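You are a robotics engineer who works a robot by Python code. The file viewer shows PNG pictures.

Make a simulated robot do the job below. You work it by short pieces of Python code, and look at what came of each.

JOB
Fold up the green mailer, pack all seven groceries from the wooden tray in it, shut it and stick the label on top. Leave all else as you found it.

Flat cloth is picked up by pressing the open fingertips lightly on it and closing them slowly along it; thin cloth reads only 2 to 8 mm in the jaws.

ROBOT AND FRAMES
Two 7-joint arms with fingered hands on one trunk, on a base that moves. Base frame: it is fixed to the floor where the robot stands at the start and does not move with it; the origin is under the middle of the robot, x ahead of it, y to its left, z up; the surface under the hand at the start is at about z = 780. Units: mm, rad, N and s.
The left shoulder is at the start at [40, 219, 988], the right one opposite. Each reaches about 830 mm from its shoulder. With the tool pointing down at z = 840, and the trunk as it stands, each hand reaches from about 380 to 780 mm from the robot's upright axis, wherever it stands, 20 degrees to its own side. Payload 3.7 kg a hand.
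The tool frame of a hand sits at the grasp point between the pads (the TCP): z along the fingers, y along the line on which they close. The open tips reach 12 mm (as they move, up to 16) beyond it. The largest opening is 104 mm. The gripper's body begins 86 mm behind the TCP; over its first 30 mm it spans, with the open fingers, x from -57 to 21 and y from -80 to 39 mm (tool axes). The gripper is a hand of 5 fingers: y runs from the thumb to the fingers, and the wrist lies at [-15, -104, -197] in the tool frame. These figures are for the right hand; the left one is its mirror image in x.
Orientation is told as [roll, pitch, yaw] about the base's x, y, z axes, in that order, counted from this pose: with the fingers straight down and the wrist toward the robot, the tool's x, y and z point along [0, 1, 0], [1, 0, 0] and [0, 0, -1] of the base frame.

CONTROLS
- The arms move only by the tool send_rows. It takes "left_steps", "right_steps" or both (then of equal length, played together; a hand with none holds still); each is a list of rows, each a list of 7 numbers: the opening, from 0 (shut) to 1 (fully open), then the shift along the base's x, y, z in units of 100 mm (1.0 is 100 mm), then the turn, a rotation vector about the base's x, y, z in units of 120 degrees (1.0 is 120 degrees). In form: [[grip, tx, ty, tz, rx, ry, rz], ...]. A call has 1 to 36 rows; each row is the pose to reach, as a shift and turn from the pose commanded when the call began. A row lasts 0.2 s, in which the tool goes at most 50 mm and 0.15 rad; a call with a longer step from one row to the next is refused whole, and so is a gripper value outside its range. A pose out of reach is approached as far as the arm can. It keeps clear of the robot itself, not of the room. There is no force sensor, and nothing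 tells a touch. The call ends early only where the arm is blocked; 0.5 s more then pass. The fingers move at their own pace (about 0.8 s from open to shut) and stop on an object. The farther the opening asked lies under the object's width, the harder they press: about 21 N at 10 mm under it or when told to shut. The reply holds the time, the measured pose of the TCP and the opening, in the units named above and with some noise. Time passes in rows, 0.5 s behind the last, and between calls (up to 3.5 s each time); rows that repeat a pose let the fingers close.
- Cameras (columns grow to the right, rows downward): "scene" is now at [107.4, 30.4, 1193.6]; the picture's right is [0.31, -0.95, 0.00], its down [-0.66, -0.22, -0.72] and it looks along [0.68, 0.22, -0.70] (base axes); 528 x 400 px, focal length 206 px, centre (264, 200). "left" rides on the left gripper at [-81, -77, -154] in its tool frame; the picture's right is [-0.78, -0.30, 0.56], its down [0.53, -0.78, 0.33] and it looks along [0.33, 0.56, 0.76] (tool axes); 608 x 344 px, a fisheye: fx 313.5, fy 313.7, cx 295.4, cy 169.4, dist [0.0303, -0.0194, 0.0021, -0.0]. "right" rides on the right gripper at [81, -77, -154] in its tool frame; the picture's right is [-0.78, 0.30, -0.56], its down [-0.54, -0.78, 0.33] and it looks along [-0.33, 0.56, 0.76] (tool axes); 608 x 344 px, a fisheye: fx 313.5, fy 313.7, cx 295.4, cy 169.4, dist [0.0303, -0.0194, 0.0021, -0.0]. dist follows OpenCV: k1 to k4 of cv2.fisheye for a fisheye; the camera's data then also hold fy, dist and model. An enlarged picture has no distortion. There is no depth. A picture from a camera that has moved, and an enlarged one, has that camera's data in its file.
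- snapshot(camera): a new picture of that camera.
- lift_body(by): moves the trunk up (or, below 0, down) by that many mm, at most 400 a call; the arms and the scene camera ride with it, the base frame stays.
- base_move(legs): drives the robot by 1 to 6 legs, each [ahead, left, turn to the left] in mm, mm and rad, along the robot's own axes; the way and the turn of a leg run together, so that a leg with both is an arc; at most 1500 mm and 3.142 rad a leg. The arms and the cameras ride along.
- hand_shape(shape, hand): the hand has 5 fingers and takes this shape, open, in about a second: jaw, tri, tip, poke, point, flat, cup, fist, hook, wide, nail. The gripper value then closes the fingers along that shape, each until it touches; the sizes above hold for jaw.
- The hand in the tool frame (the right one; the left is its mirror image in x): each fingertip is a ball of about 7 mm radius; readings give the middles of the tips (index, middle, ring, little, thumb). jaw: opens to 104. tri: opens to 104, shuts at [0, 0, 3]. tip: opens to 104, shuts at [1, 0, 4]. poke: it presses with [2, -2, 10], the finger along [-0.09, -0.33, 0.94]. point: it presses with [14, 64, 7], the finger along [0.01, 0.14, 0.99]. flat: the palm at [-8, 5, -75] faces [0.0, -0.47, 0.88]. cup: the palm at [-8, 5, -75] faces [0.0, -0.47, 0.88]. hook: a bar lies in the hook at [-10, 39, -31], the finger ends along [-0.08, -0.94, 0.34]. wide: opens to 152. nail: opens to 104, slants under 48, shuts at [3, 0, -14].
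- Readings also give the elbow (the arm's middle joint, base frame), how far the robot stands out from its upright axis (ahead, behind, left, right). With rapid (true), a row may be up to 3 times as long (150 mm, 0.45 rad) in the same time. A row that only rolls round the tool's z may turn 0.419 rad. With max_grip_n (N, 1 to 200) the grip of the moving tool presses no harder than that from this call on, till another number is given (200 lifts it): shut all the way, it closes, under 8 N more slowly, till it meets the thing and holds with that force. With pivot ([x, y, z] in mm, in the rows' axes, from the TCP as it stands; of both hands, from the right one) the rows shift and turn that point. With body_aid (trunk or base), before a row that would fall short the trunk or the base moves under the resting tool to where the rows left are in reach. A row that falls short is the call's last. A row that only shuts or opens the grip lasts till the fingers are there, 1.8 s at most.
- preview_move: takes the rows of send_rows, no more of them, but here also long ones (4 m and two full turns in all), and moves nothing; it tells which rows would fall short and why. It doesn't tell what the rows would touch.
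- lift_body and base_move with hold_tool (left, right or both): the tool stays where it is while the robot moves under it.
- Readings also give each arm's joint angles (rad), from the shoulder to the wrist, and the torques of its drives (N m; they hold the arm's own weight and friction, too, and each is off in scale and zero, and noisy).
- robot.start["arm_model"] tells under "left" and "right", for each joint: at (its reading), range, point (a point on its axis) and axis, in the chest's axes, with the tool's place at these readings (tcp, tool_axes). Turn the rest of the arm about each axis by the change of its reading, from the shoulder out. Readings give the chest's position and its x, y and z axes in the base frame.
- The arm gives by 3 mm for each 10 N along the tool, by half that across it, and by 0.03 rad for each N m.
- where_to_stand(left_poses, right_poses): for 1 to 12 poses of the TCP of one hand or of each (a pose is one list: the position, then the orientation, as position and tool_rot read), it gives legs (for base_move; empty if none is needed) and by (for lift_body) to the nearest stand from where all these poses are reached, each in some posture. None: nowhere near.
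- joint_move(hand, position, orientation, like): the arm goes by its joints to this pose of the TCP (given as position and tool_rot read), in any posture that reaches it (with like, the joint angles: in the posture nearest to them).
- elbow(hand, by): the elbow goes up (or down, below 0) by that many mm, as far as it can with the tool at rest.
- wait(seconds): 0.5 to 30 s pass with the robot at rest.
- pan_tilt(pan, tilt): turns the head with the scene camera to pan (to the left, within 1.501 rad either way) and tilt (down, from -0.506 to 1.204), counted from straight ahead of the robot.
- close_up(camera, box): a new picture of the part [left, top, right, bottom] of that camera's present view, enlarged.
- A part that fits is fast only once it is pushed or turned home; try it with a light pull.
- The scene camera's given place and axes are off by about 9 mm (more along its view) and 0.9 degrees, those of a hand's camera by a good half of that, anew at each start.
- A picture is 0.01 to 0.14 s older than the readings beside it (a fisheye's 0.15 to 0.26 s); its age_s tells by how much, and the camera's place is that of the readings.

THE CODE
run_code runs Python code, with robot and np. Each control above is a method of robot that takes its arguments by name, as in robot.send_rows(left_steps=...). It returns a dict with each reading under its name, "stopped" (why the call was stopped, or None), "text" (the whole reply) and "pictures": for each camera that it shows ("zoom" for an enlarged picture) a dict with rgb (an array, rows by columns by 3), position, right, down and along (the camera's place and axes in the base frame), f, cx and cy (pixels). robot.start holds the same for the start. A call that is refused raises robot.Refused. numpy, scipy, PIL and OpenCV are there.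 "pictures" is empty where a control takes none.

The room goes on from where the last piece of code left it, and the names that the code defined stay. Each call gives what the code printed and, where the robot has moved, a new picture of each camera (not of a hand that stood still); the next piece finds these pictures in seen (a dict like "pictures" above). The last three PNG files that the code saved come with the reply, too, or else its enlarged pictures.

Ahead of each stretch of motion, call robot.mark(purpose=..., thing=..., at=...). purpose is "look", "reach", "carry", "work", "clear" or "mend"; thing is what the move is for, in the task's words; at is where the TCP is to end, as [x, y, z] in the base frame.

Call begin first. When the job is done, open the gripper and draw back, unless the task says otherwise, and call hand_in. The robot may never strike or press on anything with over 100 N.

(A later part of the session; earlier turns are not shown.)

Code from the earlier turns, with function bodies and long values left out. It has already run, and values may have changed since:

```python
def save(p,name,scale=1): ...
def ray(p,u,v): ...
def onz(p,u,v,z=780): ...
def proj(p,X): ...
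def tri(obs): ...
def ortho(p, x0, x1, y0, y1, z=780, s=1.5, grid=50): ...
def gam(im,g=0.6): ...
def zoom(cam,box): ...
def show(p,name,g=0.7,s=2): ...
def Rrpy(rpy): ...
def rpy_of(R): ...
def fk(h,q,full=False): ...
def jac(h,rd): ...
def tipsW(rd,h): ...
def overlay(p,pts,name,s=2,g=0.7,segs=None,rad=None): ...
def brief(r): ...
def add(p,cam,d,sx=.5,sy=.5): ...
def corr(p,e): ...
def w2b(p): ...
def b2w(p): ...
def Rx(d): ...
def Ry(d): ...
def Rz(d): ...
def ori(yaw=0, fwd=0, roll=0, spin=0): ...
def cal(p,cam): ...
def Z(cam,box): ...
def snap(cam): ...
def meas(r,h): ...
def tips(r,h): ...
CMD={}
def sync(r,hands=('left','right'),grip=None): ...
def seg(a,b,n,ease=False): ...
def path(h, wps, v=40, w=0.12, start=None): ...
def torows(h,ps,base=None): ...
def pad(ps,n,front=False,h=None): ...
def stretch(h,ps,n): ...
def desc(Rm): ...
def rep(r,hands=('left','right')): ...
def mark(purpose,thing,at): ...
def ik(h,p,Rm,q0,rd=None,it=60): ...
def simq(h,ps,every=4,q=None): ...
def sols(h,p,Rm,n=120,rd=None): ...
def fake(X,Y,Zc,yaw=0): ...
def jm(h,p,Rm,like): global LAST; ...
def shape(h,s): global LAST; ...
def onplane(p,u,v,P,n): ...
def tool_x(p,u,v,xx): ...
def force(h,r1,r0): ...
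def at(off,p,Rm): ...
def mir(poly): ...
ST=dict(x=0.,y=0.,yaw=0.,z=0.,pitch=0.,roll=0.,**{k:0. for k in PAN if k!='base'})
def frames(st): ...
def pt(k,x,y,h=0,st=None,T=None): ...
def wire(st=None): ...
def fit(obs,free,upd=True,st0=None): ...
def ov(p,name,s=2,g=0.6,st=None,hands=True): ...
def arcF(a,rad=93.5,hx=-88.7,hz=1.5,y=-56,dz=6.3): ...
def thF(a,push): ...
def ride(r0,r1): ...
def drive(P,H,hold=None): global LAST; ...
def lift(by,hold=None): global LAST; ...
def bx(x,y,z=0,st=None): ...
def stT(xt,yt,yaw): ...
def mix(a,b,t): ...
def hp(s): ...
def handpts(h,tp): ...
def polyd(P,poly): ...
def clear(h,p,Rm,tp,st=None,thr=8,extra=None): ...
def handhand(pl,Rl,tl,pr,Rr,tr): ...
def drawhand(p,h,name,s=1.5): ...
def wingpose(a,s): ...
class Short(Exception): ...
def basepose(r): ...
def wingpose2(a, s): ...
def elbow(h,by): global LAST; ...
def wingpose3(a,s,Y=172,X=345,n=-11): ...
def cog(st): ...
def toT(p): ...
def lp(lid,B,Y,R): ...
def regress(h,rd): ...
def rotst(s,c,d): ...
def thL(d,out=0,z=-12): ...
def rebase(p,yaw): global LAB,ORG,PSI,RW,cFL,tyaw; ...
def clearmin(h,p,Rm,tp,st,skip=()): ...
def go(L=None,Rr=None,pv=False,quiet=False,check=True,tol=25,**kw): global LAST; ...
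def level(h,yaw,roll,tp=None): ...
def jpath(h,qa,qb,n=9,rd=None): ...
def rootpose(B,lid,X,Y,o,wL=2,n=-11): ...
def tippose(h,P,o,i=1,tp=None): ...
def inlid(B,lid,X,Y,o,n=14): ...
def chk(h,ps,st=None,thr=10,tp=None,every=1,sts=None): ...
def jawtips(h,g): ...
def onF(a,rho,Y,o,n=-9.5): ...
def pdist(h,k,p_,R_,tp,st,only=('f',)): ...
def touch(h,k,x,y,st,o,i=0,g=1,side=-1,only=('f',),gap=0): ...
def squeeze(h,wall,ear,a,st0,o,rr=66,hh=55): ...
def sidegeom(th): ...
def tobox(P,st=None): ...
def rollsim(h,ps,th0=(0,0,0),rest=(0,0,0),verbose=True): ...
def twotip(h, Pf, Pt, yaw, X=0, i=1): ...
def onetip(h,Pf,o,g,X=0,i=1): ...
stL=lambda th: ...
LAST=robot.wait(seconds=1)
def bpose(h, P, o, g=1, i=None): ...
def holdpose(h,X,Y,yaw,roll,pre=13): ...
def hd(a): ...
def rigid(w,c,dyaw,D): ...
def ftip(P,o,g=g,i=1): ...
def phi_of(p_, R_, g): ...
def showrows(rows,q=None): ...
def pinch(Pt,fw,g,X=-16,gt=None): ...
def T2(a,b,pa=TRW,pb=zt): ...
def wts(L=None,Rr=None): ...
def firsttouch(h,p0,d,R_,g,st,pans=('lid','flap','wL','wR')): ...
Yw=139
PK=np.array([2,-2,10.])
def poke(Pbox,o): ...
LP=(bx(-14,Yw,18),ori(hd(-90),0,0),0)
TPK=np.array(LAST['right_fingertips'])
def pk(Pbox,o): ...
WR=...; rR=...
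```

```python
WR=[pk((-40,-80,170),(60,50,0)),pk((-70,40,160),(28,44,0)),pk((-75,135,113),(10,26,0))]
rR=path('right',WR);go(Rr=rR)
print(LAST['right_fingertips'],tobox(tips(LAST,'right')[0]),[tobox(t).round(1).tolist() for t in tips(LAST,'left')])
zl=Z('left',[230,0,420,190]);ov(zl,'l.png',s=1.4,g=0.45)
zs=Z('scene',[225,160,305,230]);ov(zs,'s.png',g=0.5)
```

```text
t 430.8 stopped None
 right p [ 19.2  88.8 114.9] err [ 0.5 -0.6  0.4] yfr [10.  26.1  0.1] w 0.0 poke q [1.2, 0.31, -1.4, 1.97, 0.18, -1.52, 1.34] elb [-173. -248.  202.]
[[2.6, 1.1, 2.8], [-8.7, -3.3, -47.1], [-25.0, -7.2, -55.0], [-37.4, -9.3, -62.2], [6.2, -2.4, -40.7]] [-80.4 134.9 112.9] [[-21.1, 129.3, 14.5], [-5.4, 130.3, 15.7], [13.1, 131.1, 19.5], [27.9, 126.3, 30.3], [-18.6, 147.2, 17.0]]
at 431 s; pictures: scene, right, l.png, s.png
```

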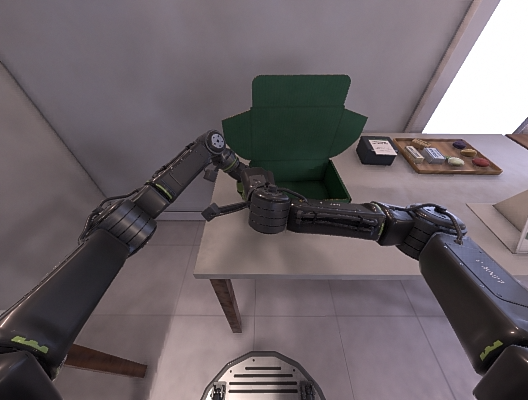

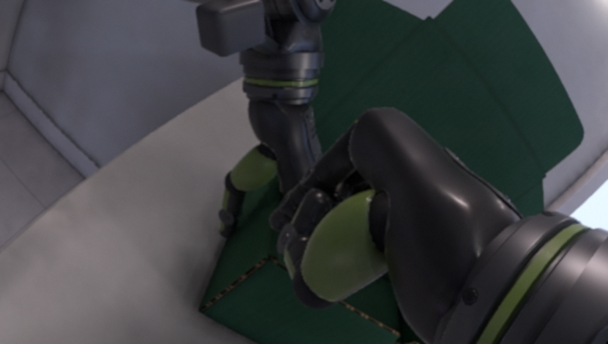

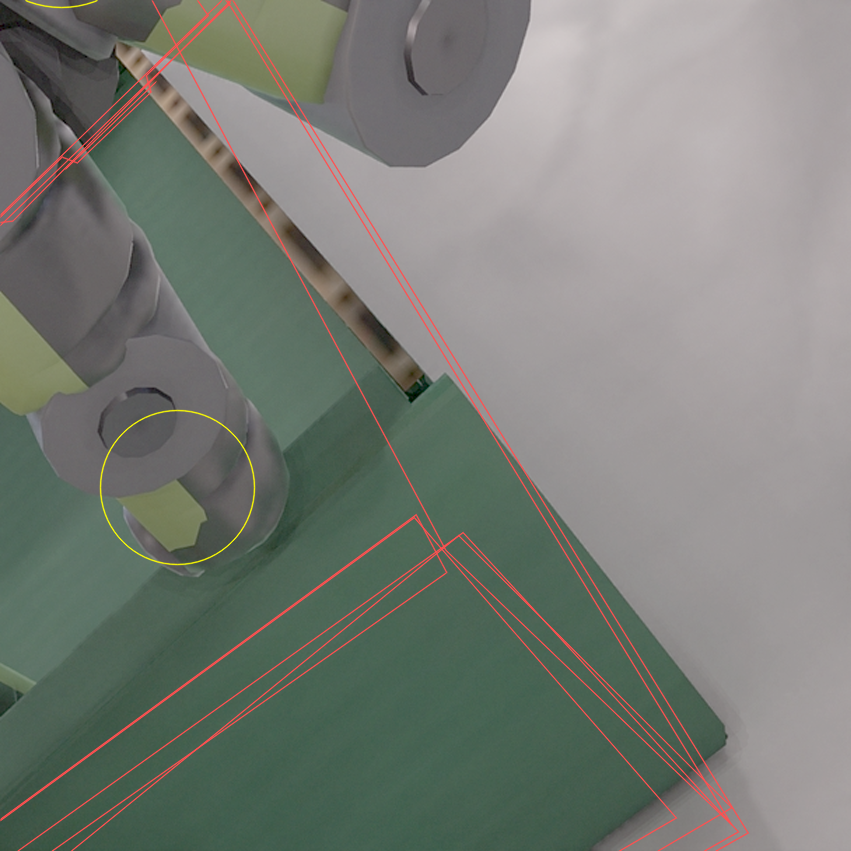

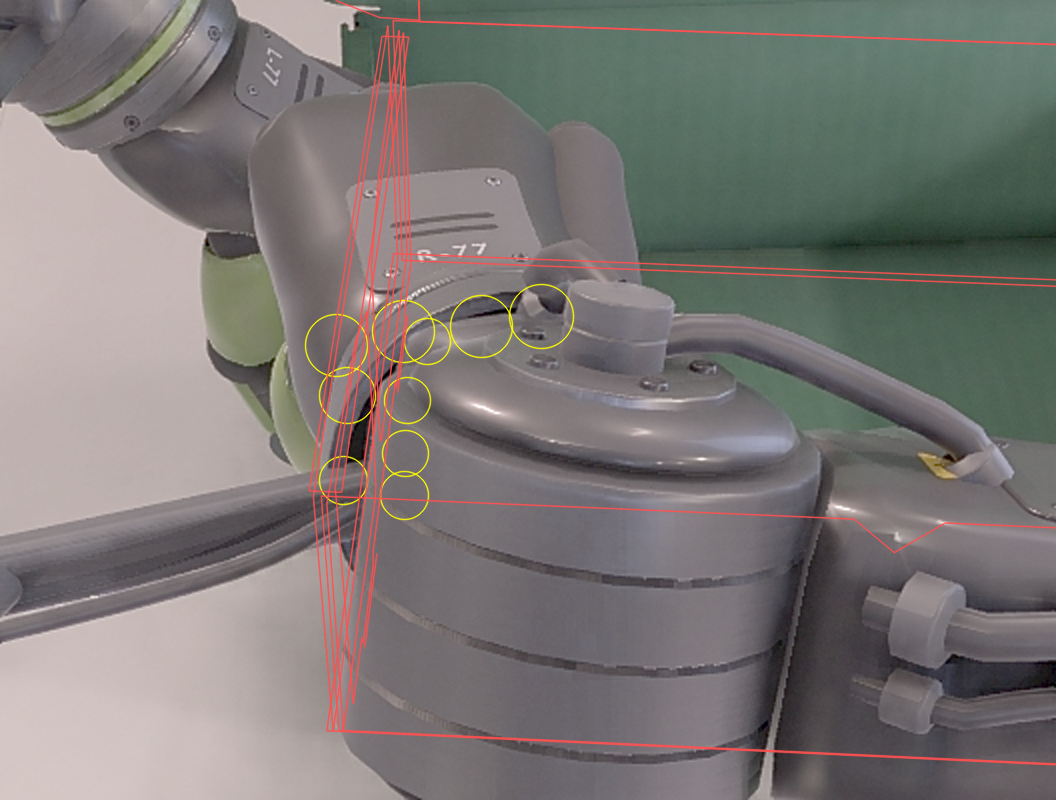

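```python
zr=Z('right',[180,150,370,340]);show(zr,'r.png',s=1.6,g=0.45);show(zl,'l.png',s=1.4,g=0.45)
```

```text
at 431 s; pictures: r.png, l.png
```

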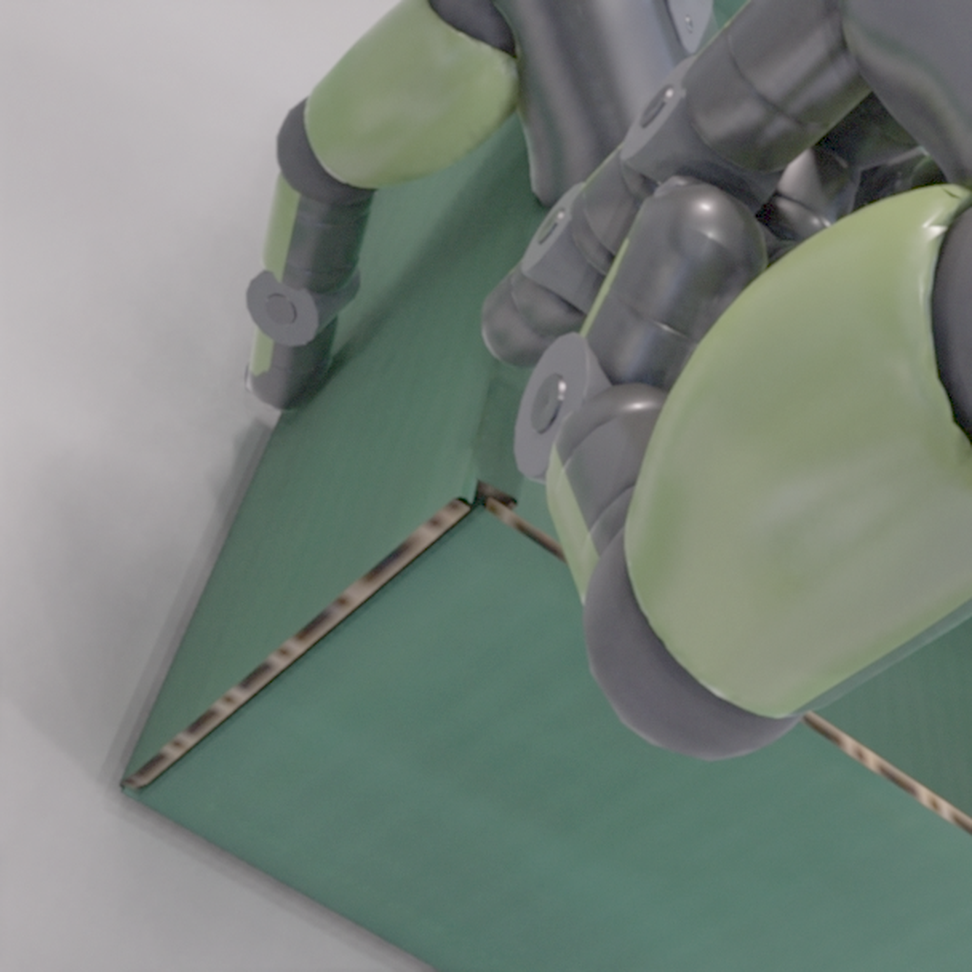

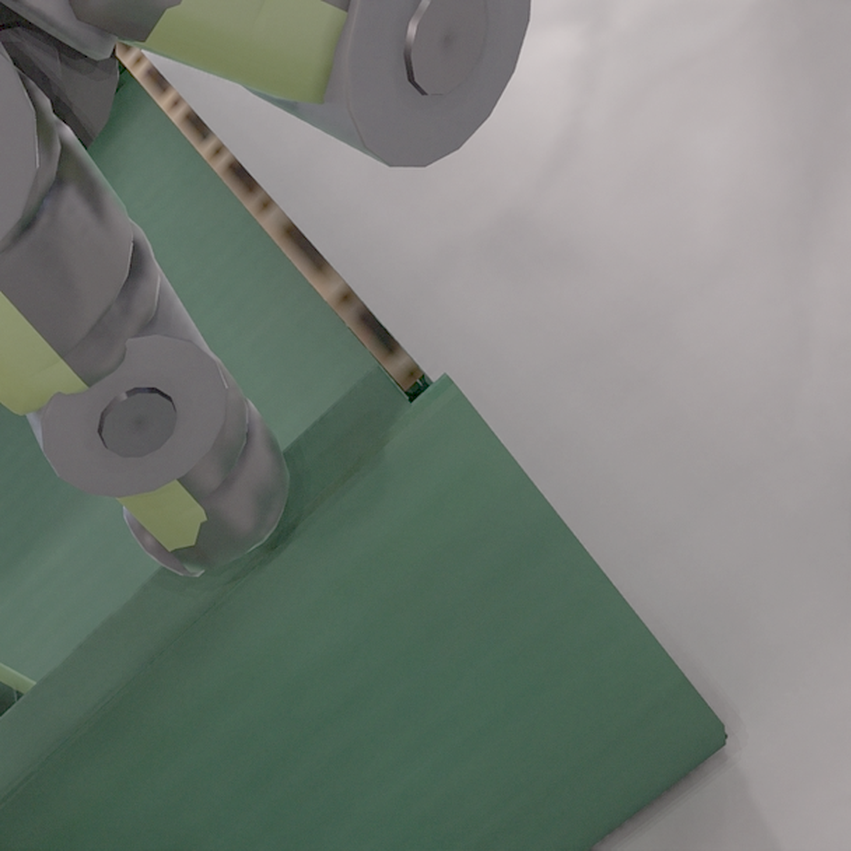

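```python
def T3(a,b): 
    X,r=tri([(zr,a[0]/1.6,a[1]/1.6),(zl,b[0]/1.4,b[1]/1.4)]);return tobox(X).round(1),r
print('tip',T3((527,320),(205,495)))
print('bridge inner front',T3((517,501),(378,365)))
print('bridge outer front',T3((478,481),(412,402)))
print('LO top front',T3((462,499),(448,375)))
print('bottom front',T3((123,787),(726,738)))
for z in (94,96,98): print(z,[tobox(onz(zl,u/1.4,v/1.4,z)).round(1).tolist() for u,v in [(378,365),(285,452),(160,570),(10,712),(412,402),(150,670)]])
```

```text
tip (array([-80.9, 133.8, 110.3]), [0.8, 0.8])
bridge inner front (array([-98. , 120.9,  98.5]), [1.0, 1.0])
bridge outer front (array([-99. , 127. ,  97.7]), [1.1, 1.1])
LO top front (array([-103.3,  127.8,   97.9]), [0.7, 0.7])
bottom front (array([-102.8,  129.8,    7.2]), [1.3, 1.3])
94 [[-97.9, 117.2, 94.0], [-85.1, 118.8, 94.0], [-66.6, 121.3, 94.0], [-42.5, 124.5, 94.0], [-99.0, 124.5, 94.0], [-61.7, 132.4, 94.0]]
96 [[-98.2, 119.5, 96.0], [-85.6, 121.1, 96.0], [-67.6, 123.5, 96.0], [-44.1, 126.6, 96.0], [-99.3, 126.6, 96.0], [-62.8, 134.3, 96.0]]
98 [[-98.5, 121.7, 98.0], [-86.2, 123.3, 98.0], [-68.6, 125.6, 98.0], [-45.7, 128.7, 98.0], [-99.6, 128.7, 98.0], [-63.9, 136.3, 98.0]]
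at 431 s; pictures: none, as the robot has not moved
```

```python
d=bx(5,-9,0)-bx(0,0,0);p1=CMD['right'][0]+d;r0=LAST
mark('work','top of the left side wall',p1+[0,0,-12])
rR=path('right',[(p1,None,1,2),(p1+[0,0,-38],None,1,7)]);rR=pad(rR,len(rR)+1)
rL=path('left',[(CMD['left'][0]+[0,0,-3],None,0,2)])
go(L=rL,Rr=rR,tol=45);print(LAST['right_fingertips'][0],tobox(tips(LAST,'right')[0]),force('right',LAST,r0),force('left',LAST,r0))
zl=Z('left',[230,0,420,190]);show(zl,'l.png',s=1.4,g=0.45)
zr=Z('right',[180,150,370,340]);show(zr,'r.png',s=1.6,g=0.45)
```

```text
t 433.3 stopped None
 left p [86.8 92.2 15.1] err [-0.6  0.1  0.1] yfr [-93.2   0.1   0.4] w 10.3 jaw q [1.18, 0.17, -0.93, 0.78, 1.5, -1.4, -1.2] elb [-165.  311.  204.]
 right p [ 20.4  82.  102.8] err [-2.8  1.9 26.3] yfr [10.4 28.5  0.9] w 0.0 poke q [1.16, 0.35, -1.42, 1.97, 0.1, -1.46, 1.38] elb [-179. -261.  190.]
[1.8, 3.0, 4.4] [-76.2 128.1 100.4] [  8.3   2.7 -39.4] [-8.6  1.5  4.2]
at 433 s; pictures: scene, right, left, l.png, r.png
```

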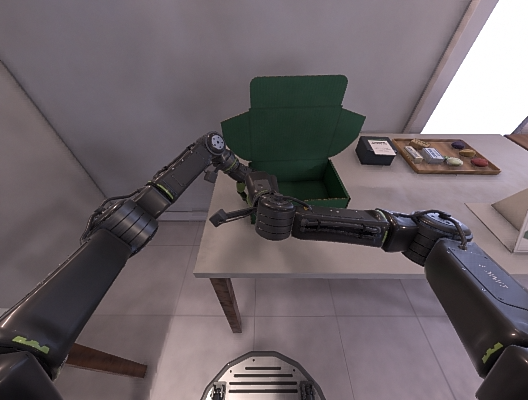

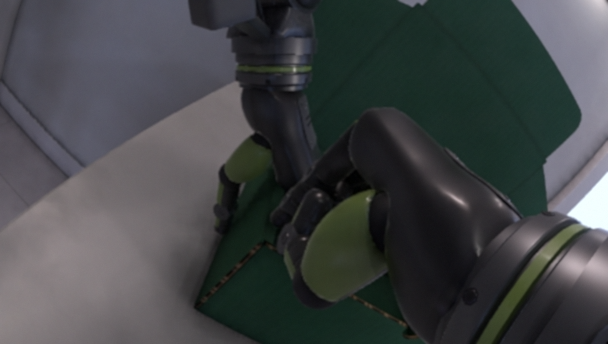

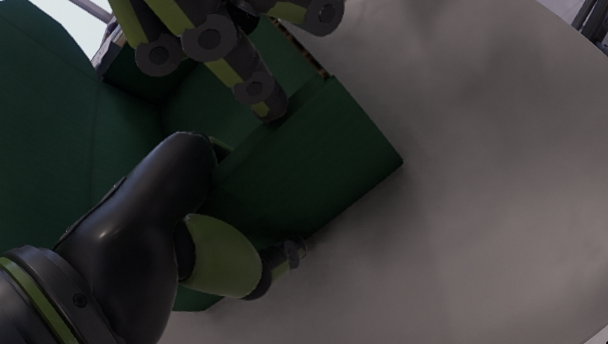

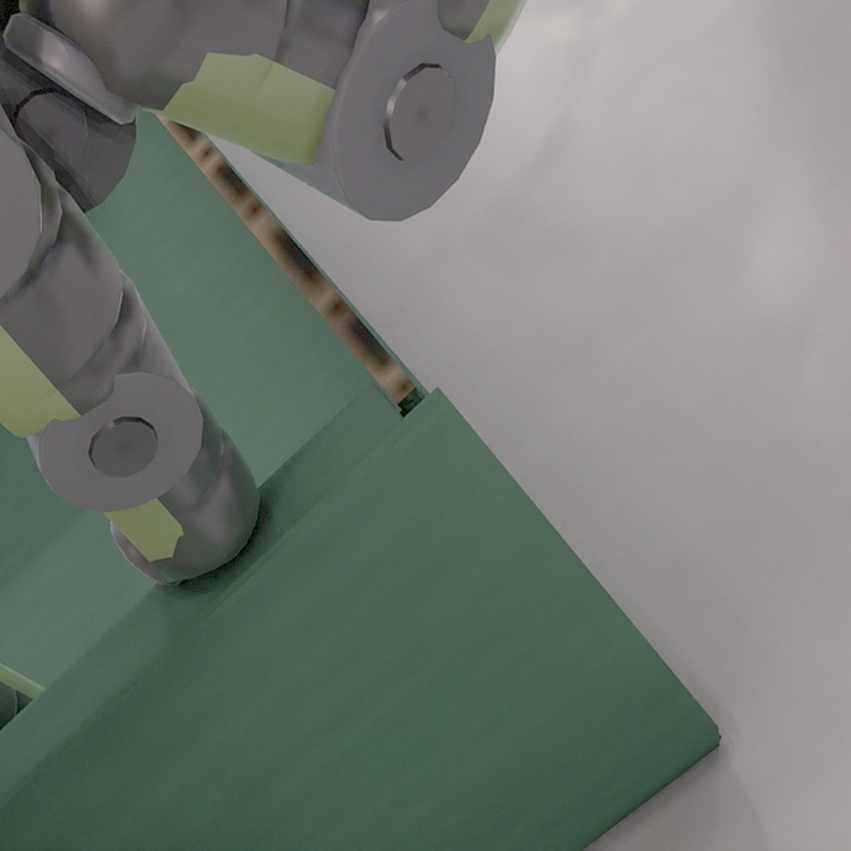

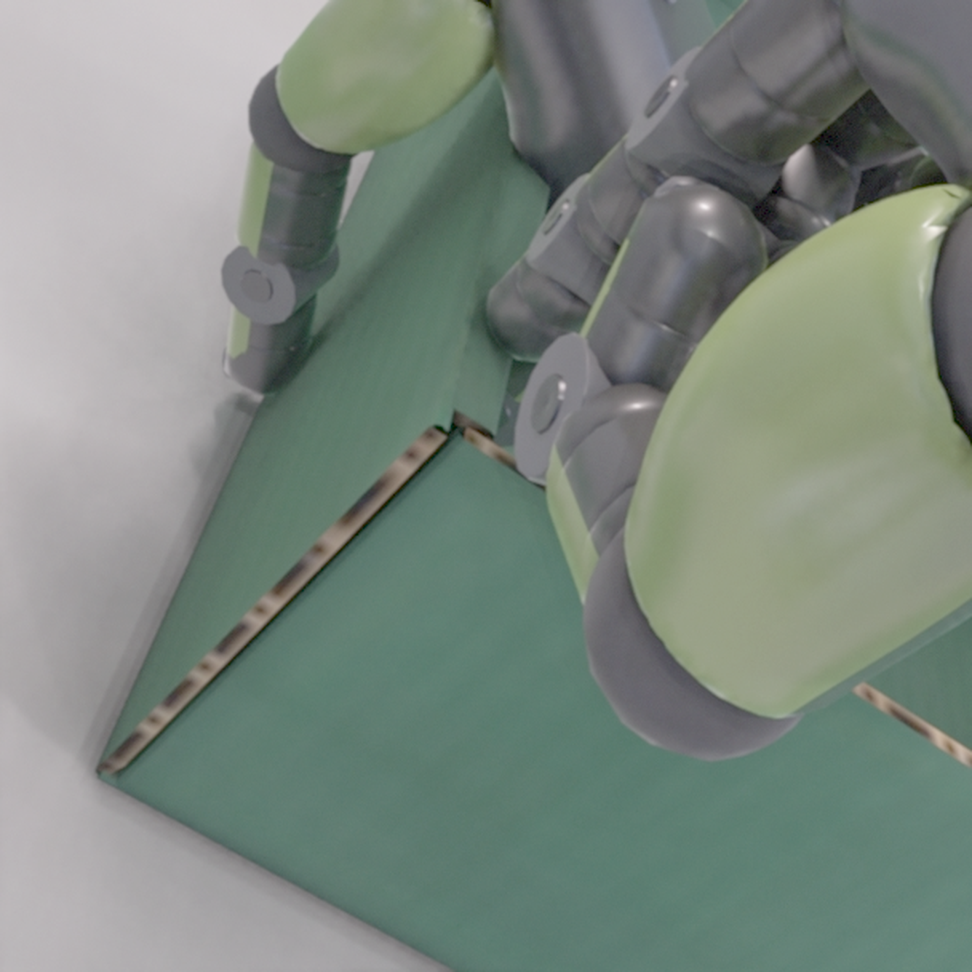

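```python
WR=[(CMD['right'][0]+[0,0,45],None,1,3),pk((-70,20,150),(30,34,0)),pk((-60,-60,140),(42,32,0))]
rR=path('right',WR);chk('right',rR[2:],thr=8,every=3,tp=TPK)
mark('clear','left side wall of the green mailer',WR[-1][0])
go(Rr=rR)
pr=snap('right');uv=proj(pr,np.array([bx(-60,125,3),bx(52,140,3)]));print(uv)
c=uv.mean(0);zb=Z('right',[int(c[0]-60),max(0,int(c[1]-60)),int(c[0]+60),max(0,int(c[1]-60))+120]);show(zb,'b.png',g=0.35,s=1.6)
```

```text
0 [ 23.  80. 122.]  [1.2, 0.3, -1.4, 2.0, 0.2, -1.5, 1.3] [-172. -255.  204.] []
3 [ 20.  -1. 143.]  [1.2, 0.8, -1.3, 2.2, 0.3, -1.0, 1.2] [-233. -376.  225.] []
6 [ 23. -83. 144.]  [1.3, 1.1, -1.5, 2.1, 0.7, -0.4, 0.8] [-303. -444.  272.] []
7 [  25. -110.  141.]  [1.5, 1.2, -1.7, 2.0, 1.0, -0.2, 0.5] [-315. -453.  300.] []
t 436.5 stopped None
 right p [  24.3 -112.1  143.5] err [-0.7 -2.1  2.8] yfr [41.9 31.9 -0.2] w 0.0 poke q [1.56, 1.18, -1.73, 2.01, 1.02, -0.24, 0.5] elb [-319. -451.  302.]
[[115.7 158.5]
 [184.2 156.4]]
at 437 s; pictures: scene, right, b.png
```

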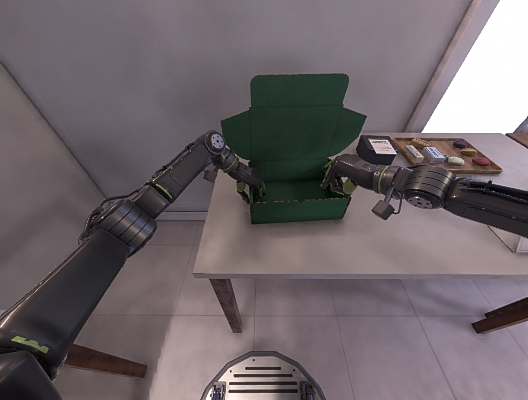

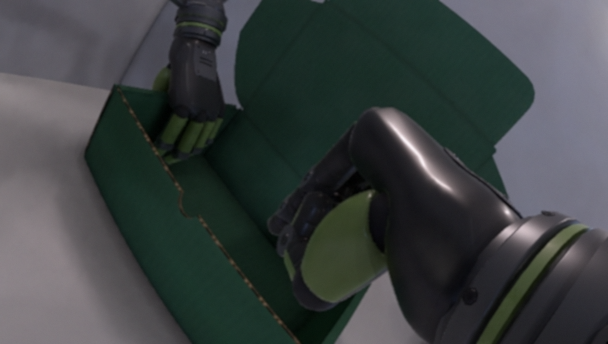

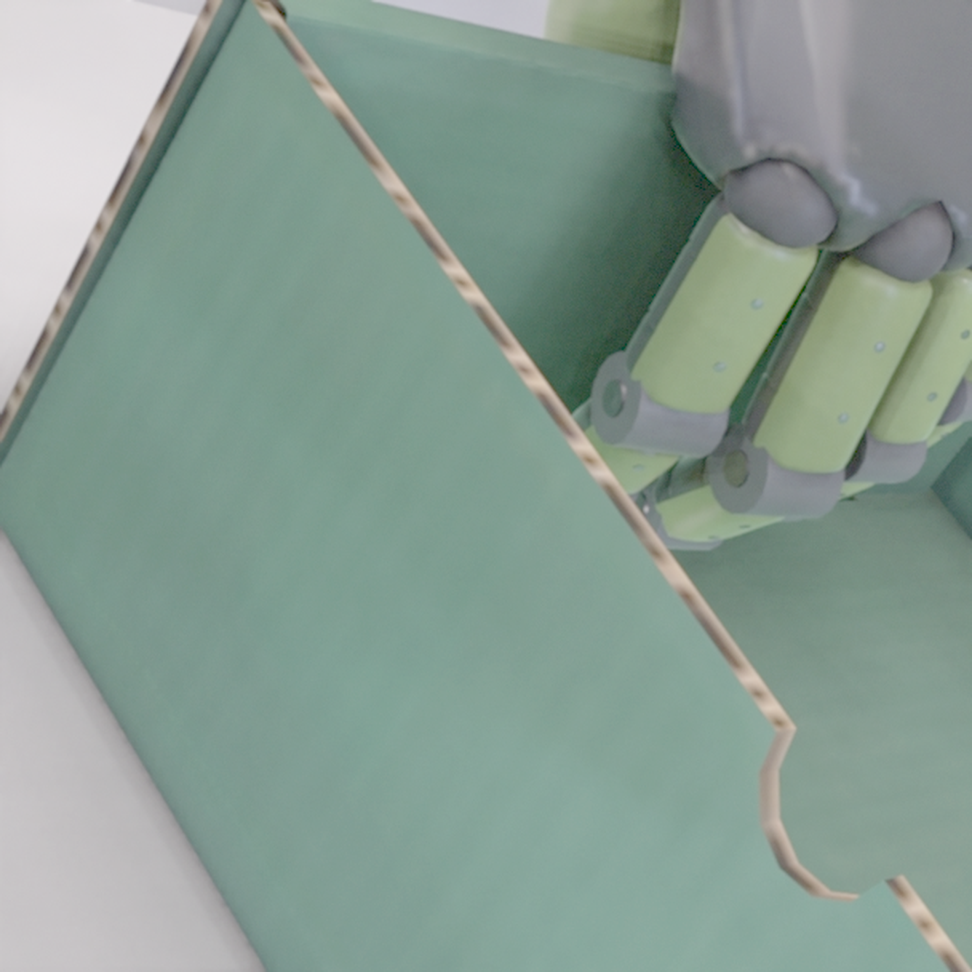

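```python
p0=CMD['left'][0]
WL=[(p0+[0,0,4],None,0.33,3),(p0+[-2,0,115],ori(-86,4,0),0.45),(np.array([20,70,175.]),ori(-60,14,0),0.55)]
rL=path('left',WL)
print([handhand(w[0],w[1],jawtips('left',w[2]),*CMD['right'][:2],TPK)[0] for w in rL])
mark('clear','left side wall of the green mailer',WL[-1][0])
go(L=rL)
zb=Z('right',[130,100,250,220]);show(zb,'b.png',g=0.35,s=1.6)
zs=Z('scene',[215,130,385,250]);show(zs,'s.png',g=0.45)
```

```text
[149, 149, 148, 145, 146, 147, 141, 136, 132, 128, 124]
t 439.8 stopped None
 left p [ 20.5  70.4 172.8] err [ 0.5  0.4 -2.2] yfr [-60.1  14.   -0.2] w 56.2 jaw q [1.12, 0.51, -0.83, 1.75, 1.26, -1.21, -0.04] elb [-199.  412.  196.]
at 440 s; pictures: scene, left, b.png, s.png
```

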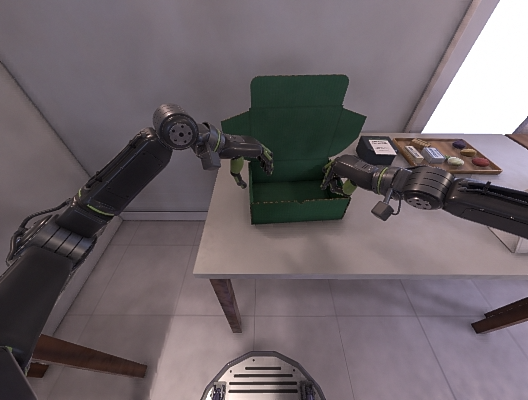

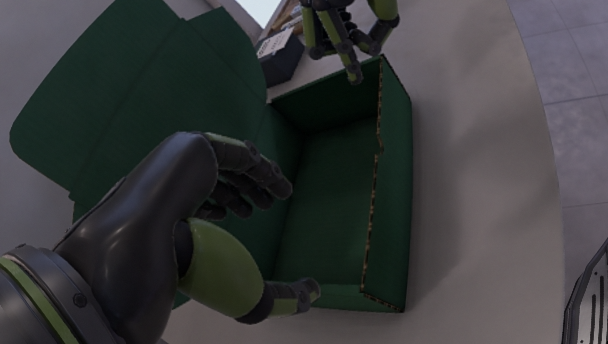

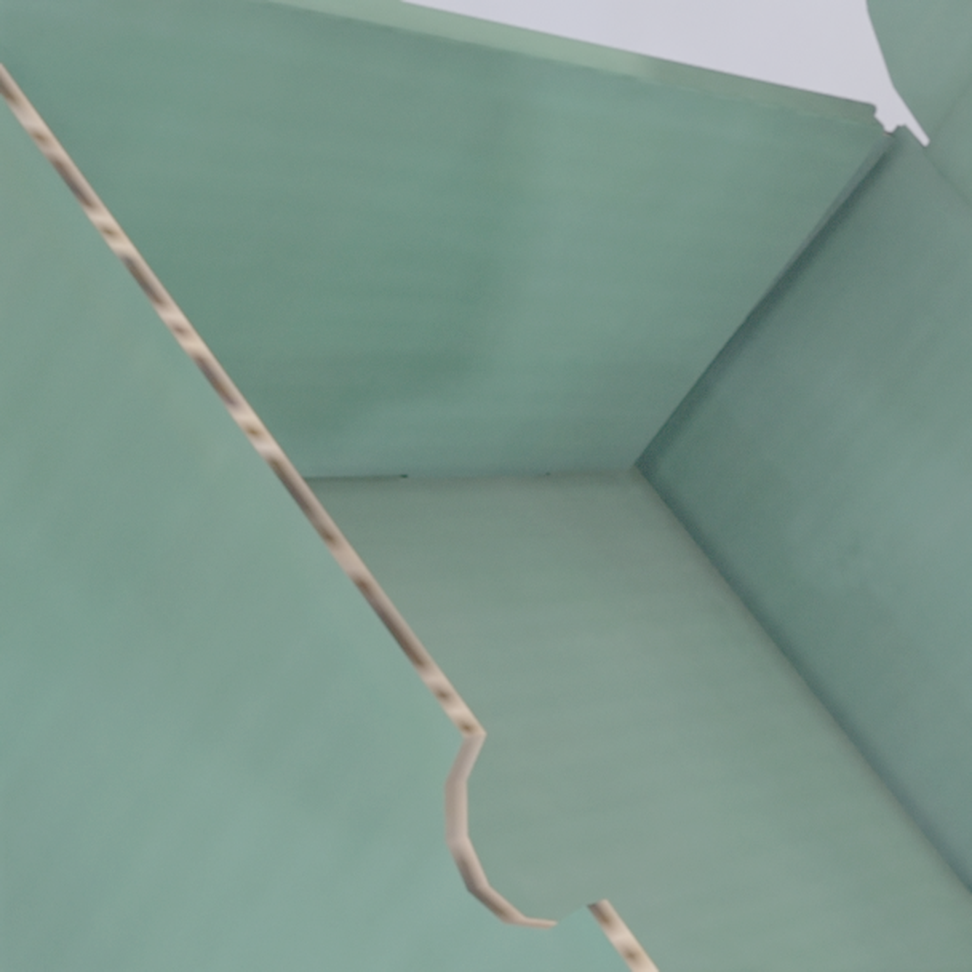

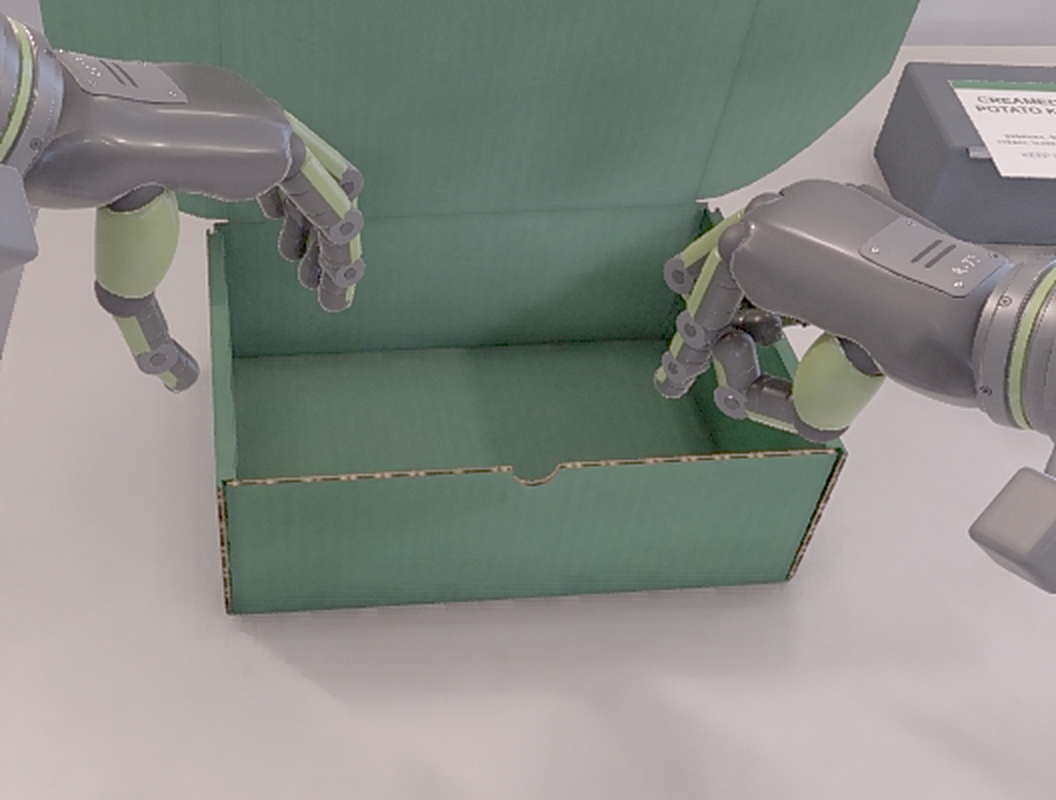

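```python
z2=Z('left',[290,80,390,180]);show(z2,'l.png',g=0.3,s=1.6)
fit([(zs,2,{'FLc':(232,613),'FRc':(786,581),'FWl':(227,483),'FWr':(838,451),'notchL':(512,467),'notchR':(561,464),'BWl':(217,222),'BWr':(707,201)})],['x','y','yaw','F','B']);
ps=snap('scene');zs2=Z('scene',[200,60,400,240]);ov(zs2,'s.png',hands=False)
```

```text
{'x': 110.0, 'y': -48.8, 'yaw': 4.3, 'F': 92.3, 'B': 86.1} res {'FLc': 1.1, 'FRc': 0.8, 'FWl': 0.2, 'FWr': 0.8, 'notchL': 0.4, 'notchR': 1.0, 'BWl': 1.5, 'BWr': 2.7}
at 440 s; pictures: l.png, s.png
```

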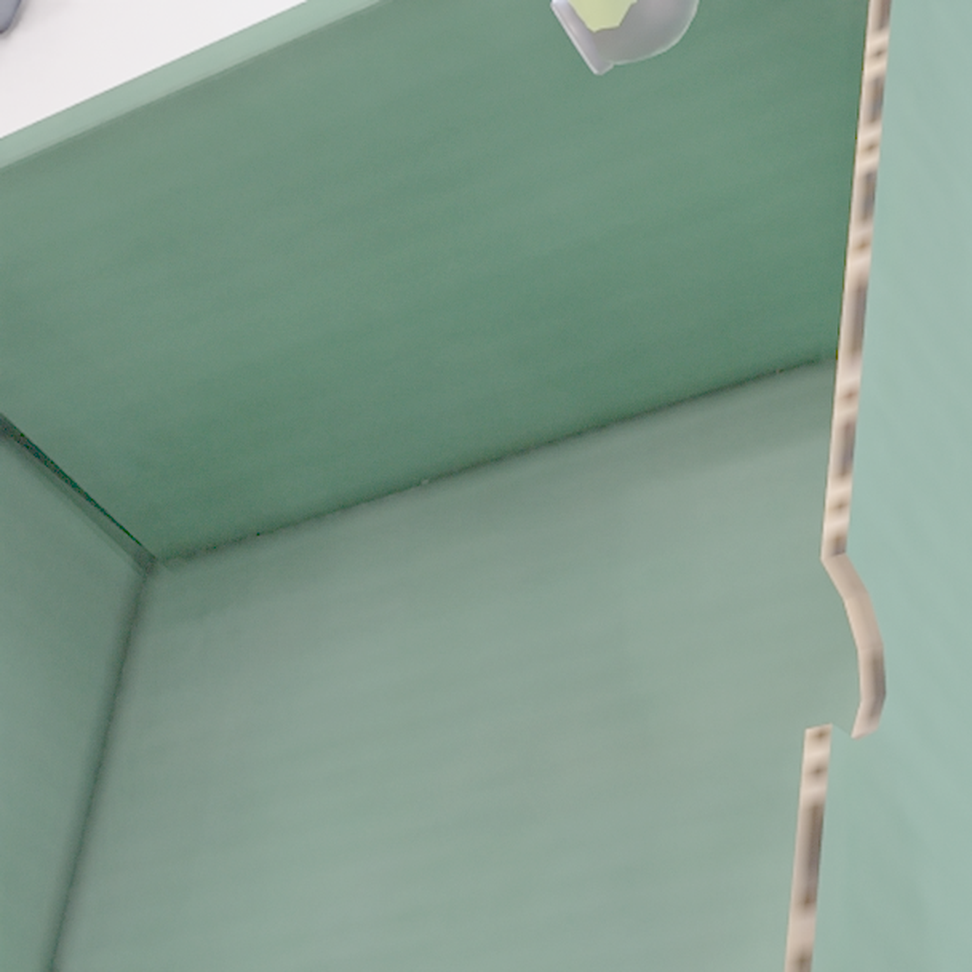

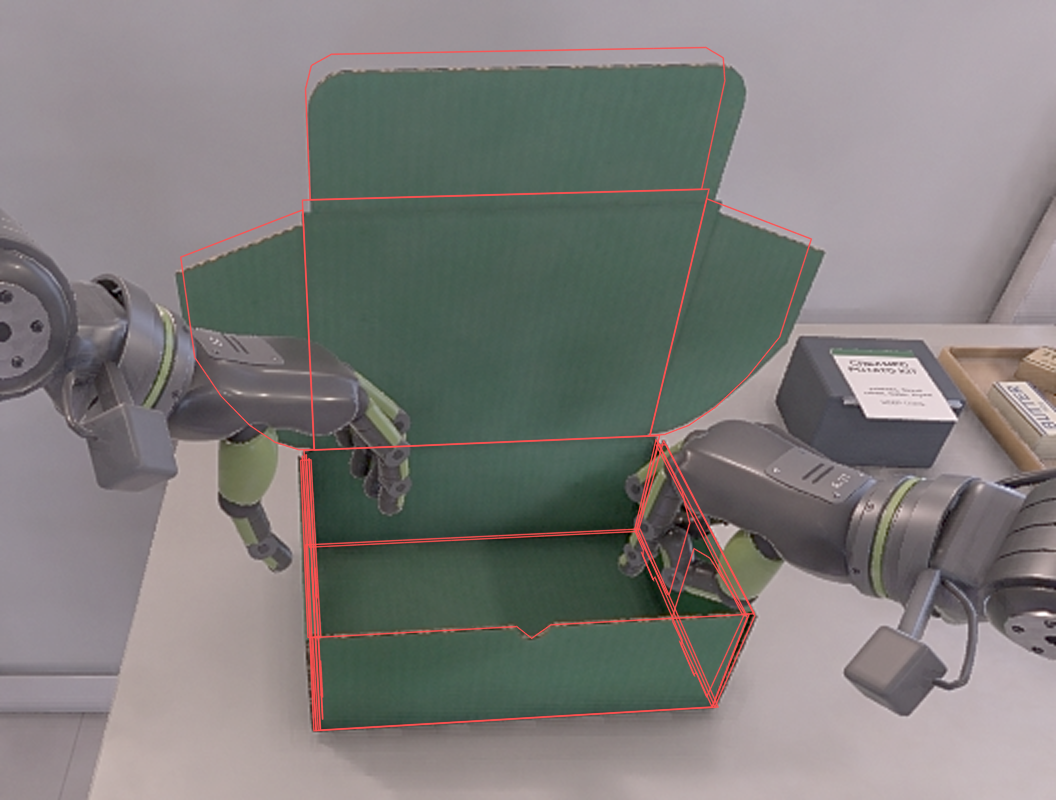

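```python
ST.update(B=89,F=91)
fit([(zs2,2,{'wL2':(176,273),'wR2':(825,252),'lidLf':(302,212),'lidRf':(720,201),'flapL':(330,72),'flapR':(732,66)})],['lid','flap','wL','wR']);
zt=Z('scene',[385,125,505,185]);show(zt,'t.png',g=0.7,s=2)
```

```text
{'lid': 3.0, 'flap': 3.5, 'wL': 1.9, 'wR': 1.2} res {'wL2': 1.2, 'wR2': 0.4, 'lidLf': 0.6, 'lidRf': 0.4, 'flapL': 2.0, 'flapR': 1.6}
at 440 s; pictures: t.png
```

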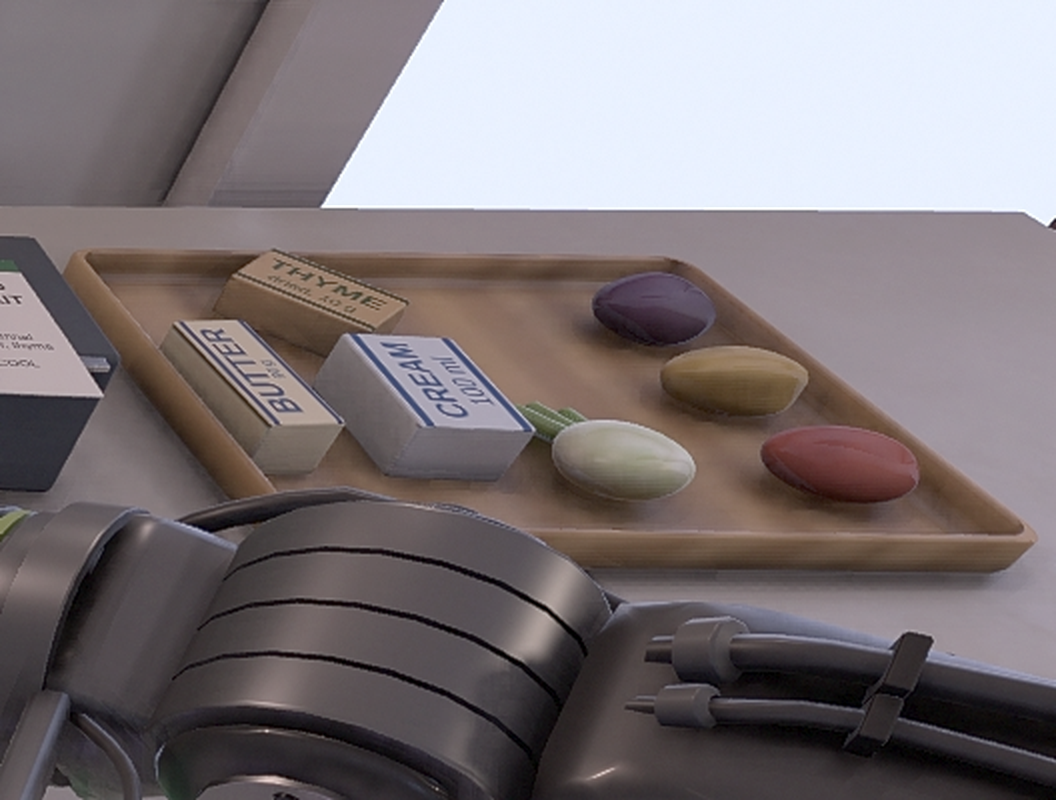

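```python
WRI=np.array([15,-104,-197.])
GP={'butter':((358,-584,27),(-88,-5,15)),'cream':((350,-666,20),(-86,0,15)),'thyme':((446,-672,17),(-52,0,20)),'fennel':((305,-733,22),(-90,0,15)),
 'purA':((440,-833,22),(-10,15,0)),'purB':((440,-833,22),(-45,15,0)),'purC':((440,-833,22),(-90,10,20)),'red':((305,-830,22),(-20,10,0)),
 'box1':(bx(36,50,24),(4,0,15)),'box2':(bx(-30,-65,20),(4,0,15))}
for X,Y,H,Zc in [(-320,-520,-35,308),(-320,-560,-35,280),(-310,-560,-25,280),(-300,-600,-20,280),(-330,-520,-45,280),(-330,-560,-45,250)]:
    S=np.array([X,Y,Zc])+Rz(H)@[39.3,220.9,0]
    print((X,Y,H,Zc),S.round(),{k:int(np.linalg.norm(np.array(p_)+ori(*o)@WRI-S)) for k,(p_,o) in GP.items()})
```

```text
(-320, -520, -35, 308) [-161. -362.  308.] {'butter': 503, 'cream': 518, 'thyme': 574, 'fennel': 514, 'purA': 637, 'purB': 628, 'purC': 658, 'red': 543, 'box1': 390, 'box2': 265}
(-320, -560, -35, 280) [-161. -402.  280.] {'butter': 489, 'cream': 499, 'thyme': 552, 'fennel': 490, 'purA': 606, 'purB': 601, 'purC': 634, 'red': 509, 'box1': 418, 'box2': 289}
(-310, -560, -25, 280) [-181. -376.  280.] {'butter': 514, 'cream': 526, 'thyme': 580, 'fennel': 519, 'purA': 637, 'purB': 631, 'purC': 663, 'red': 540, 'box1': 407, 'box2': 280}
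(-300, -600, -20, 280) [-188. -406.  280.] {'butter': 514, 'cream': 522, 'thyme': 575, 'fennel': 511, 'purA': 623, 'purB': 621, 'purC': 655, 'red': 524, 'box1': 435, 'box2': 307}
(-330, -520, -45, 280) [-146. -392.  280.] {'butter': 477, 'cream': 488, 'thyme': 543, 'fennel': 481, 'purA': 601, 'purB': 594, 'purC': 626, 'red': 506, 'box1': 403, 'box2': 273}
(-330, -560, -45, 250) [-146. -432.  250.] {'butter': 467, 'cream': 472, 'thyme': 524, 'fennel': 460, 'purA': 571, 'purB': 569, 'purC': 604, 'red': 473, 'box1': 435, 'box2': 303}
at 440 s; pictures: none, as the robot has not moved
```

```python
def rob(x,y,z,o,P=None,H=None):
    p0,h0=basepose(LAST) if P is None else (np.array([*P,0.]),H)
    return p0+Rz(h0)@[x,y,0]+[0,0,z],ori(o[0]+h0,o[1],o[2])
LT=rob(310,370,215,(-48,8,10));RT=rob(250,-450,90,(-10,45,0))
rL=path('left',[(*LT,0.55)]);rR=path('right',[(np.array([-120,-230,160.]),ori(22,38,0),1),(*RT,1)])
n=max(len(rL),len(rR));rL=stretch(rL,n) if False else rL
simq('left',rL,every=20);simq('right',rR,every=5)
go(L=rL,Rr=rR,pv=True)
# sweep
CARD=np.array([[-96+t*85,y,t*300] for t in np.linspace(0,1,13) for y in np.linspace(-643,-1060,15)])
def armpts(h,p_,R_,g,el,S):
    X,rad,nm=handpts(h,jawtips(h,g));X=X@R_.T+p_
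    X=np.vstack([X,np.linspace(X[-3],el,8),np.linspace(el,S,8)]);return X,np.r_[rad,[48]*8,[62]*8],nm+['fore']*8+['upper']*8
def cardclear(X,rad,nm):
    D=np.linalg.norm(X[:,None]-CARD,axis=2).min(1)-rad;i=D.argmin();return int(D[i]),nm[i]
def arc(P,H,t):
    p0,h0=basepose(LAST);d=(Rz(h0).T@(np.array([P[0],P[1],0])-p0))[:2];th=np.radians(H-h0)
    Vf=lambda a:np.eye(2) if abs(a)<1e-4 else np.array([[np.sin(a),-(1-np.cos(a))],[1-np.cos(a),np.sin(a)]])/a
    leg=np.linalg.solve(Vf(th),d);return p0[:2]+Rz(h0)[:2,:2]@(Vf(th*t)@leg*t),h0+np.degrees(th*t)
for t in np.linspace(0,1,11):
    P,H=arc((-325,-600),-40,t);l=rob(310,370,215,(-48,8,10),P,H);r_=rob(250,-450,90,(-10,45,0),P,H)
    print(P.round(),round(H),'L',l[0].round(),clearmin('left',*l,jawtips('left',.55),ST),'R',r_[0].round())
```

```text
0 [  1.2 101.9 178.6] [1.09, 0.61, -0.8, 1.86, 1.29, -1.24, -0.02] 0.0 [-214.  439.  199.]
10 [-187.  421.  215.] [0.95, 2.13, -0.88, 2.23, 2.38, -0.81, -0.92] 0.0 [-578.  544.  412.]
0 [  -4.1 -133.9  144.5] [1.4, 1.3, -1.58, 2.14, 0.78, -0.29, 0.7] 0.0 [-356. -471.  290.]
4 [-120. -230.  160.] [1.28, 1.91, -1.62, 2.48, -0.18, -0.26, 1.6] 0.096 [-539. -476.  331.]
5 [-141.1 -258.2  148.3] [1.44, 2.05, -1.86, 2.48, -0.38, -0.25, 1.7] 0.147 [-585. -461.  319.]
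6 [-162.2 -286.3  136.7] [1.57, 2.2, -2.03, 2.48, -0.51, -0.21, 1.73] 0.153 [-630. -437.  300.]
7 [-183.3 -314.5  125. ] [1.67, 2.36, -2.15, 2.48, -0.6, -0.15, 1.72] 0.118 [-669. -405.  277.]
8 [-204.4 -342.7  113.3] [1.75, 2.52, -2.22, 2.48, -0.66, -0.07, 1.71] 0.051 [-701. -366.  253.]
9 [-225.5 -370.9  101.7] [1.82, 2.54, -2.25, 2.47, -0.66, 0.01, 1.63] 0.206 [-699. -363.  235.]
10 [-246.6 -399.    90. ] [1.84, 2.54, -2.27, 2.43, -0.16, 0.08, 1.08] 0.383 [-697. -363.  229.]
11 rows right hand would fall short: row 5, 6, 7, 8, 9, 10 (row 5: joint 4 at its end (1 is at the shoulder); short by 6.0 mm and 0.017 rad; another posture of the arm reaches the last pose; with body_aid the robot looks for a place from which the rows are in reach)

[-497.   51.] 0 L [-187.  421.  215.] (np.float64(359.57439081636113), 'LO:f0_8') R [-247. -399.   90.]
[-460.   -7.] -4 L [-125.  341.  215.] (np.float64(266.9287777193165), 'LO:f0_8') R [-241. -473.   90.]
[-427.  -67.] -8 L [-68. 256. 215.] (np.float64(182.04373397071407), 'LO:f0_8') R [-241. -547.   90.]
[-398. -129.] -12 L [-18. 168. 215.] (np.float64(121.44651696771177), 'LB:f0_8') R [-247. -622.   90.]
[-373. -194.] -16 L [ 27.  77. 215.] (np.float64(105.5348329595992), 'LB:th10') R [-257. -695.   90.]
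[-353. -259.] -20 L [ 64. -18. 215.] (np.float64(83.02973246799927), 'lid:f3_8') R [-272. -768.   90.]
[-338. -326.] -24 L [  95. -114.  215.] (np.float64(60.85210226637254), 'lid:f3_8') R [-293. -839.   90.]
[-328. -394.] -28 L [ 120. -213.  215.] (np.float64(44.57259509208892), 'wR:f3_8') R [-318. -909.   90.]
[-322. -463.] -32 L [ 137. -313.  215.] (np.float64(68.74773961963538), 'flap:wrist') R [-348. -977.   90.]
[-321. -531.] -36 L [ 147. -414.  215.] (np.float64(110.10920441272276), 'flap:wrist') R [ -383. -1042.    90.]
[-325. -600.] -40 L [ 150. -516.  215.] (np.float64(173.09052448751243), 'wR:wrist') R [ -423. -1105.    90.]
at 440 s; pictures: scene
```

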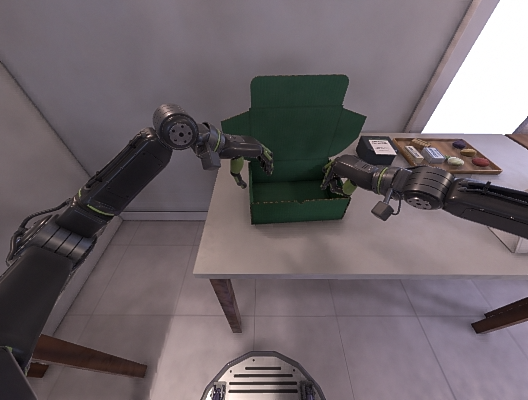

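```python
LTr=(360,300,190,(-48,8,10));RTr=(335,-530,100,(-10,42,0))
LT=rob(*LTr);RT=rob(*RTr)
rL=path('left',[(*LT,0.55)],v=30);rR=path('right',[(np.array([-60,-290,140.]),ori(18,36,0),1),(*RT,1)])
qL=simq('left',rL,every=20);qR=simq('right',rR,every=4)
go(L=rL,Rr=rR,pv=True)
for t in np.linspace(0,1,11):
    P,H=arc((-325,-600),-40,t);l=rob(*LTr,P,H);r_=rob(*RTr,P,H);rd=fake(P[0],P[1],308,H)
    eL=ik('left',*l,qL,rd)[2];eR=ik('right',*r_,qR,rd)[2];SL=np.array([*P,308])+Rz(H)@[39,221,0];SR=np.array([*P,308])+Rz(H)@[39,-221,0]
    print(P.round(),round(H),'L',l[0].round(),eL.round(),round(clearmin('left',*l,jawtips('left',.55),ST)[0]),cardclear(*armpts('left',*l,.55,eL,SL)),'R',r_[0].round(),eR.round(),cardclear(*armpts('right',*r_,1,eR,SR)))
```

```text
0 [  5.7  95.5 176.4] [1.1, 0.59, -0.81, 1.84, 1.28, -1.23, -0.02] 0.0 [-210.  434.  199.]
10 [-136.9  351.   190. ] [0.66, 1.87, -0.56, 2.31, 1.95, -0.7, -0.42] 0.001 [-496.  574.  388.]
0 [   7.9 -145.9  140.5] [1.44, 1.3, -1.63, 2.09, 0.85, -0.26, 0.64] 0.0 [-354. -470.  293.]
4 [ -60. -290.  140.] [1.34, 1.78, -1.65, 2.26, 0.05, -0.18, 1.41] 0.0 [-503. -484.  317.]
8 [-127.7 -416.   113.3] [1.75, 2.18, -2.09, 2.22, -0.29, -0.12, 1.57] 0.0 [-619. -441.  269.]
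10 [-161.6 -479.   100. ] [1.86, 2.34, -2.14, 2.14, -0.34, -0.07, 1.55] 0.0 [-653. -410.  239.]
11 rows every row is in reach

[-497.   51.] 0 L [-137.  351.  190.] [-496.  574.  386.] 271 (948, 'f0_3') R [-162. -479.  100.] [-653. -410.  239.] (136, 'f3_8')
[-460.   -7.] -4 L [-80. 267. 190.] [-422.  515.  386.] 180 (860, 'f0_3') R [-162. -559.  100.] [-648. -456.  239.] (74, 'f2_8')
[-427.  -67.] -8 L [-28. 180. 190.] [-353.  451.  386.] 106 (771, 'f0_3') R [-168. -638.  100.] [-646. -502.  239.] (56, 'f0_8')
[-398. -129.] -12 L [ 17.  89. 190.] [-288.  382.  386.] 85 (681, 'f0_3') R [-180. -717.  100.] [-647. -548.  239.] (68, 'f0_8')
[-373. -194.] -16 L [ 55.  -4. 190.] [-228.  309.  386.] 88 (591, 'f0_2') R [-197. -795.  100.] [-651. -594.  239.] (86, 'f0_8')
[-353. -259.] -20 L [  87. -101.  190.] [-174.  232.  386.] 67 (501, 'f0_2') R [-220. -872.  100.] [-659. -639.  239.] (108, 'f0_8')
[-338. -326.] -24 L [ 113. -199.  190.] [-125.  151.  386.] 50 (411, 'f0_1') R [-248. -947.  100.] [-669. -684.  239.] (136, 'f0_8')
[-328. -394.] -28 L [ 131. -298.  190.] [-81.  67. 386.] 69 (323, 'f0_1') R [ -281. -1020.   100.] [-683. -728.  239.] (170, 'f0_8')
[-322. -463.] -32 L [ 142. -399.  190.] [-44. -20. 386.] 103 (240, 'f0_0') R [ -319. -1090.   100.] [-699. -771.  239.] (215, 'f0_8')
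[-321. -531.] -36 L [ 146. -500.  190.] [ -13. -109.  386.] 154 (166, 'f0_0') R [ -362. -1157.   100.] [-719. -812.  239.] (280, 'f0_8')
[-325. -600.] -40 L [ 144. -602.  190.] [  12. -200.  386.] 223 (118, 'palm') R [ -409. -1221.   100.] [-742. -852.  239.] (350, 'upper')
at 440 s; pictures: scene
```

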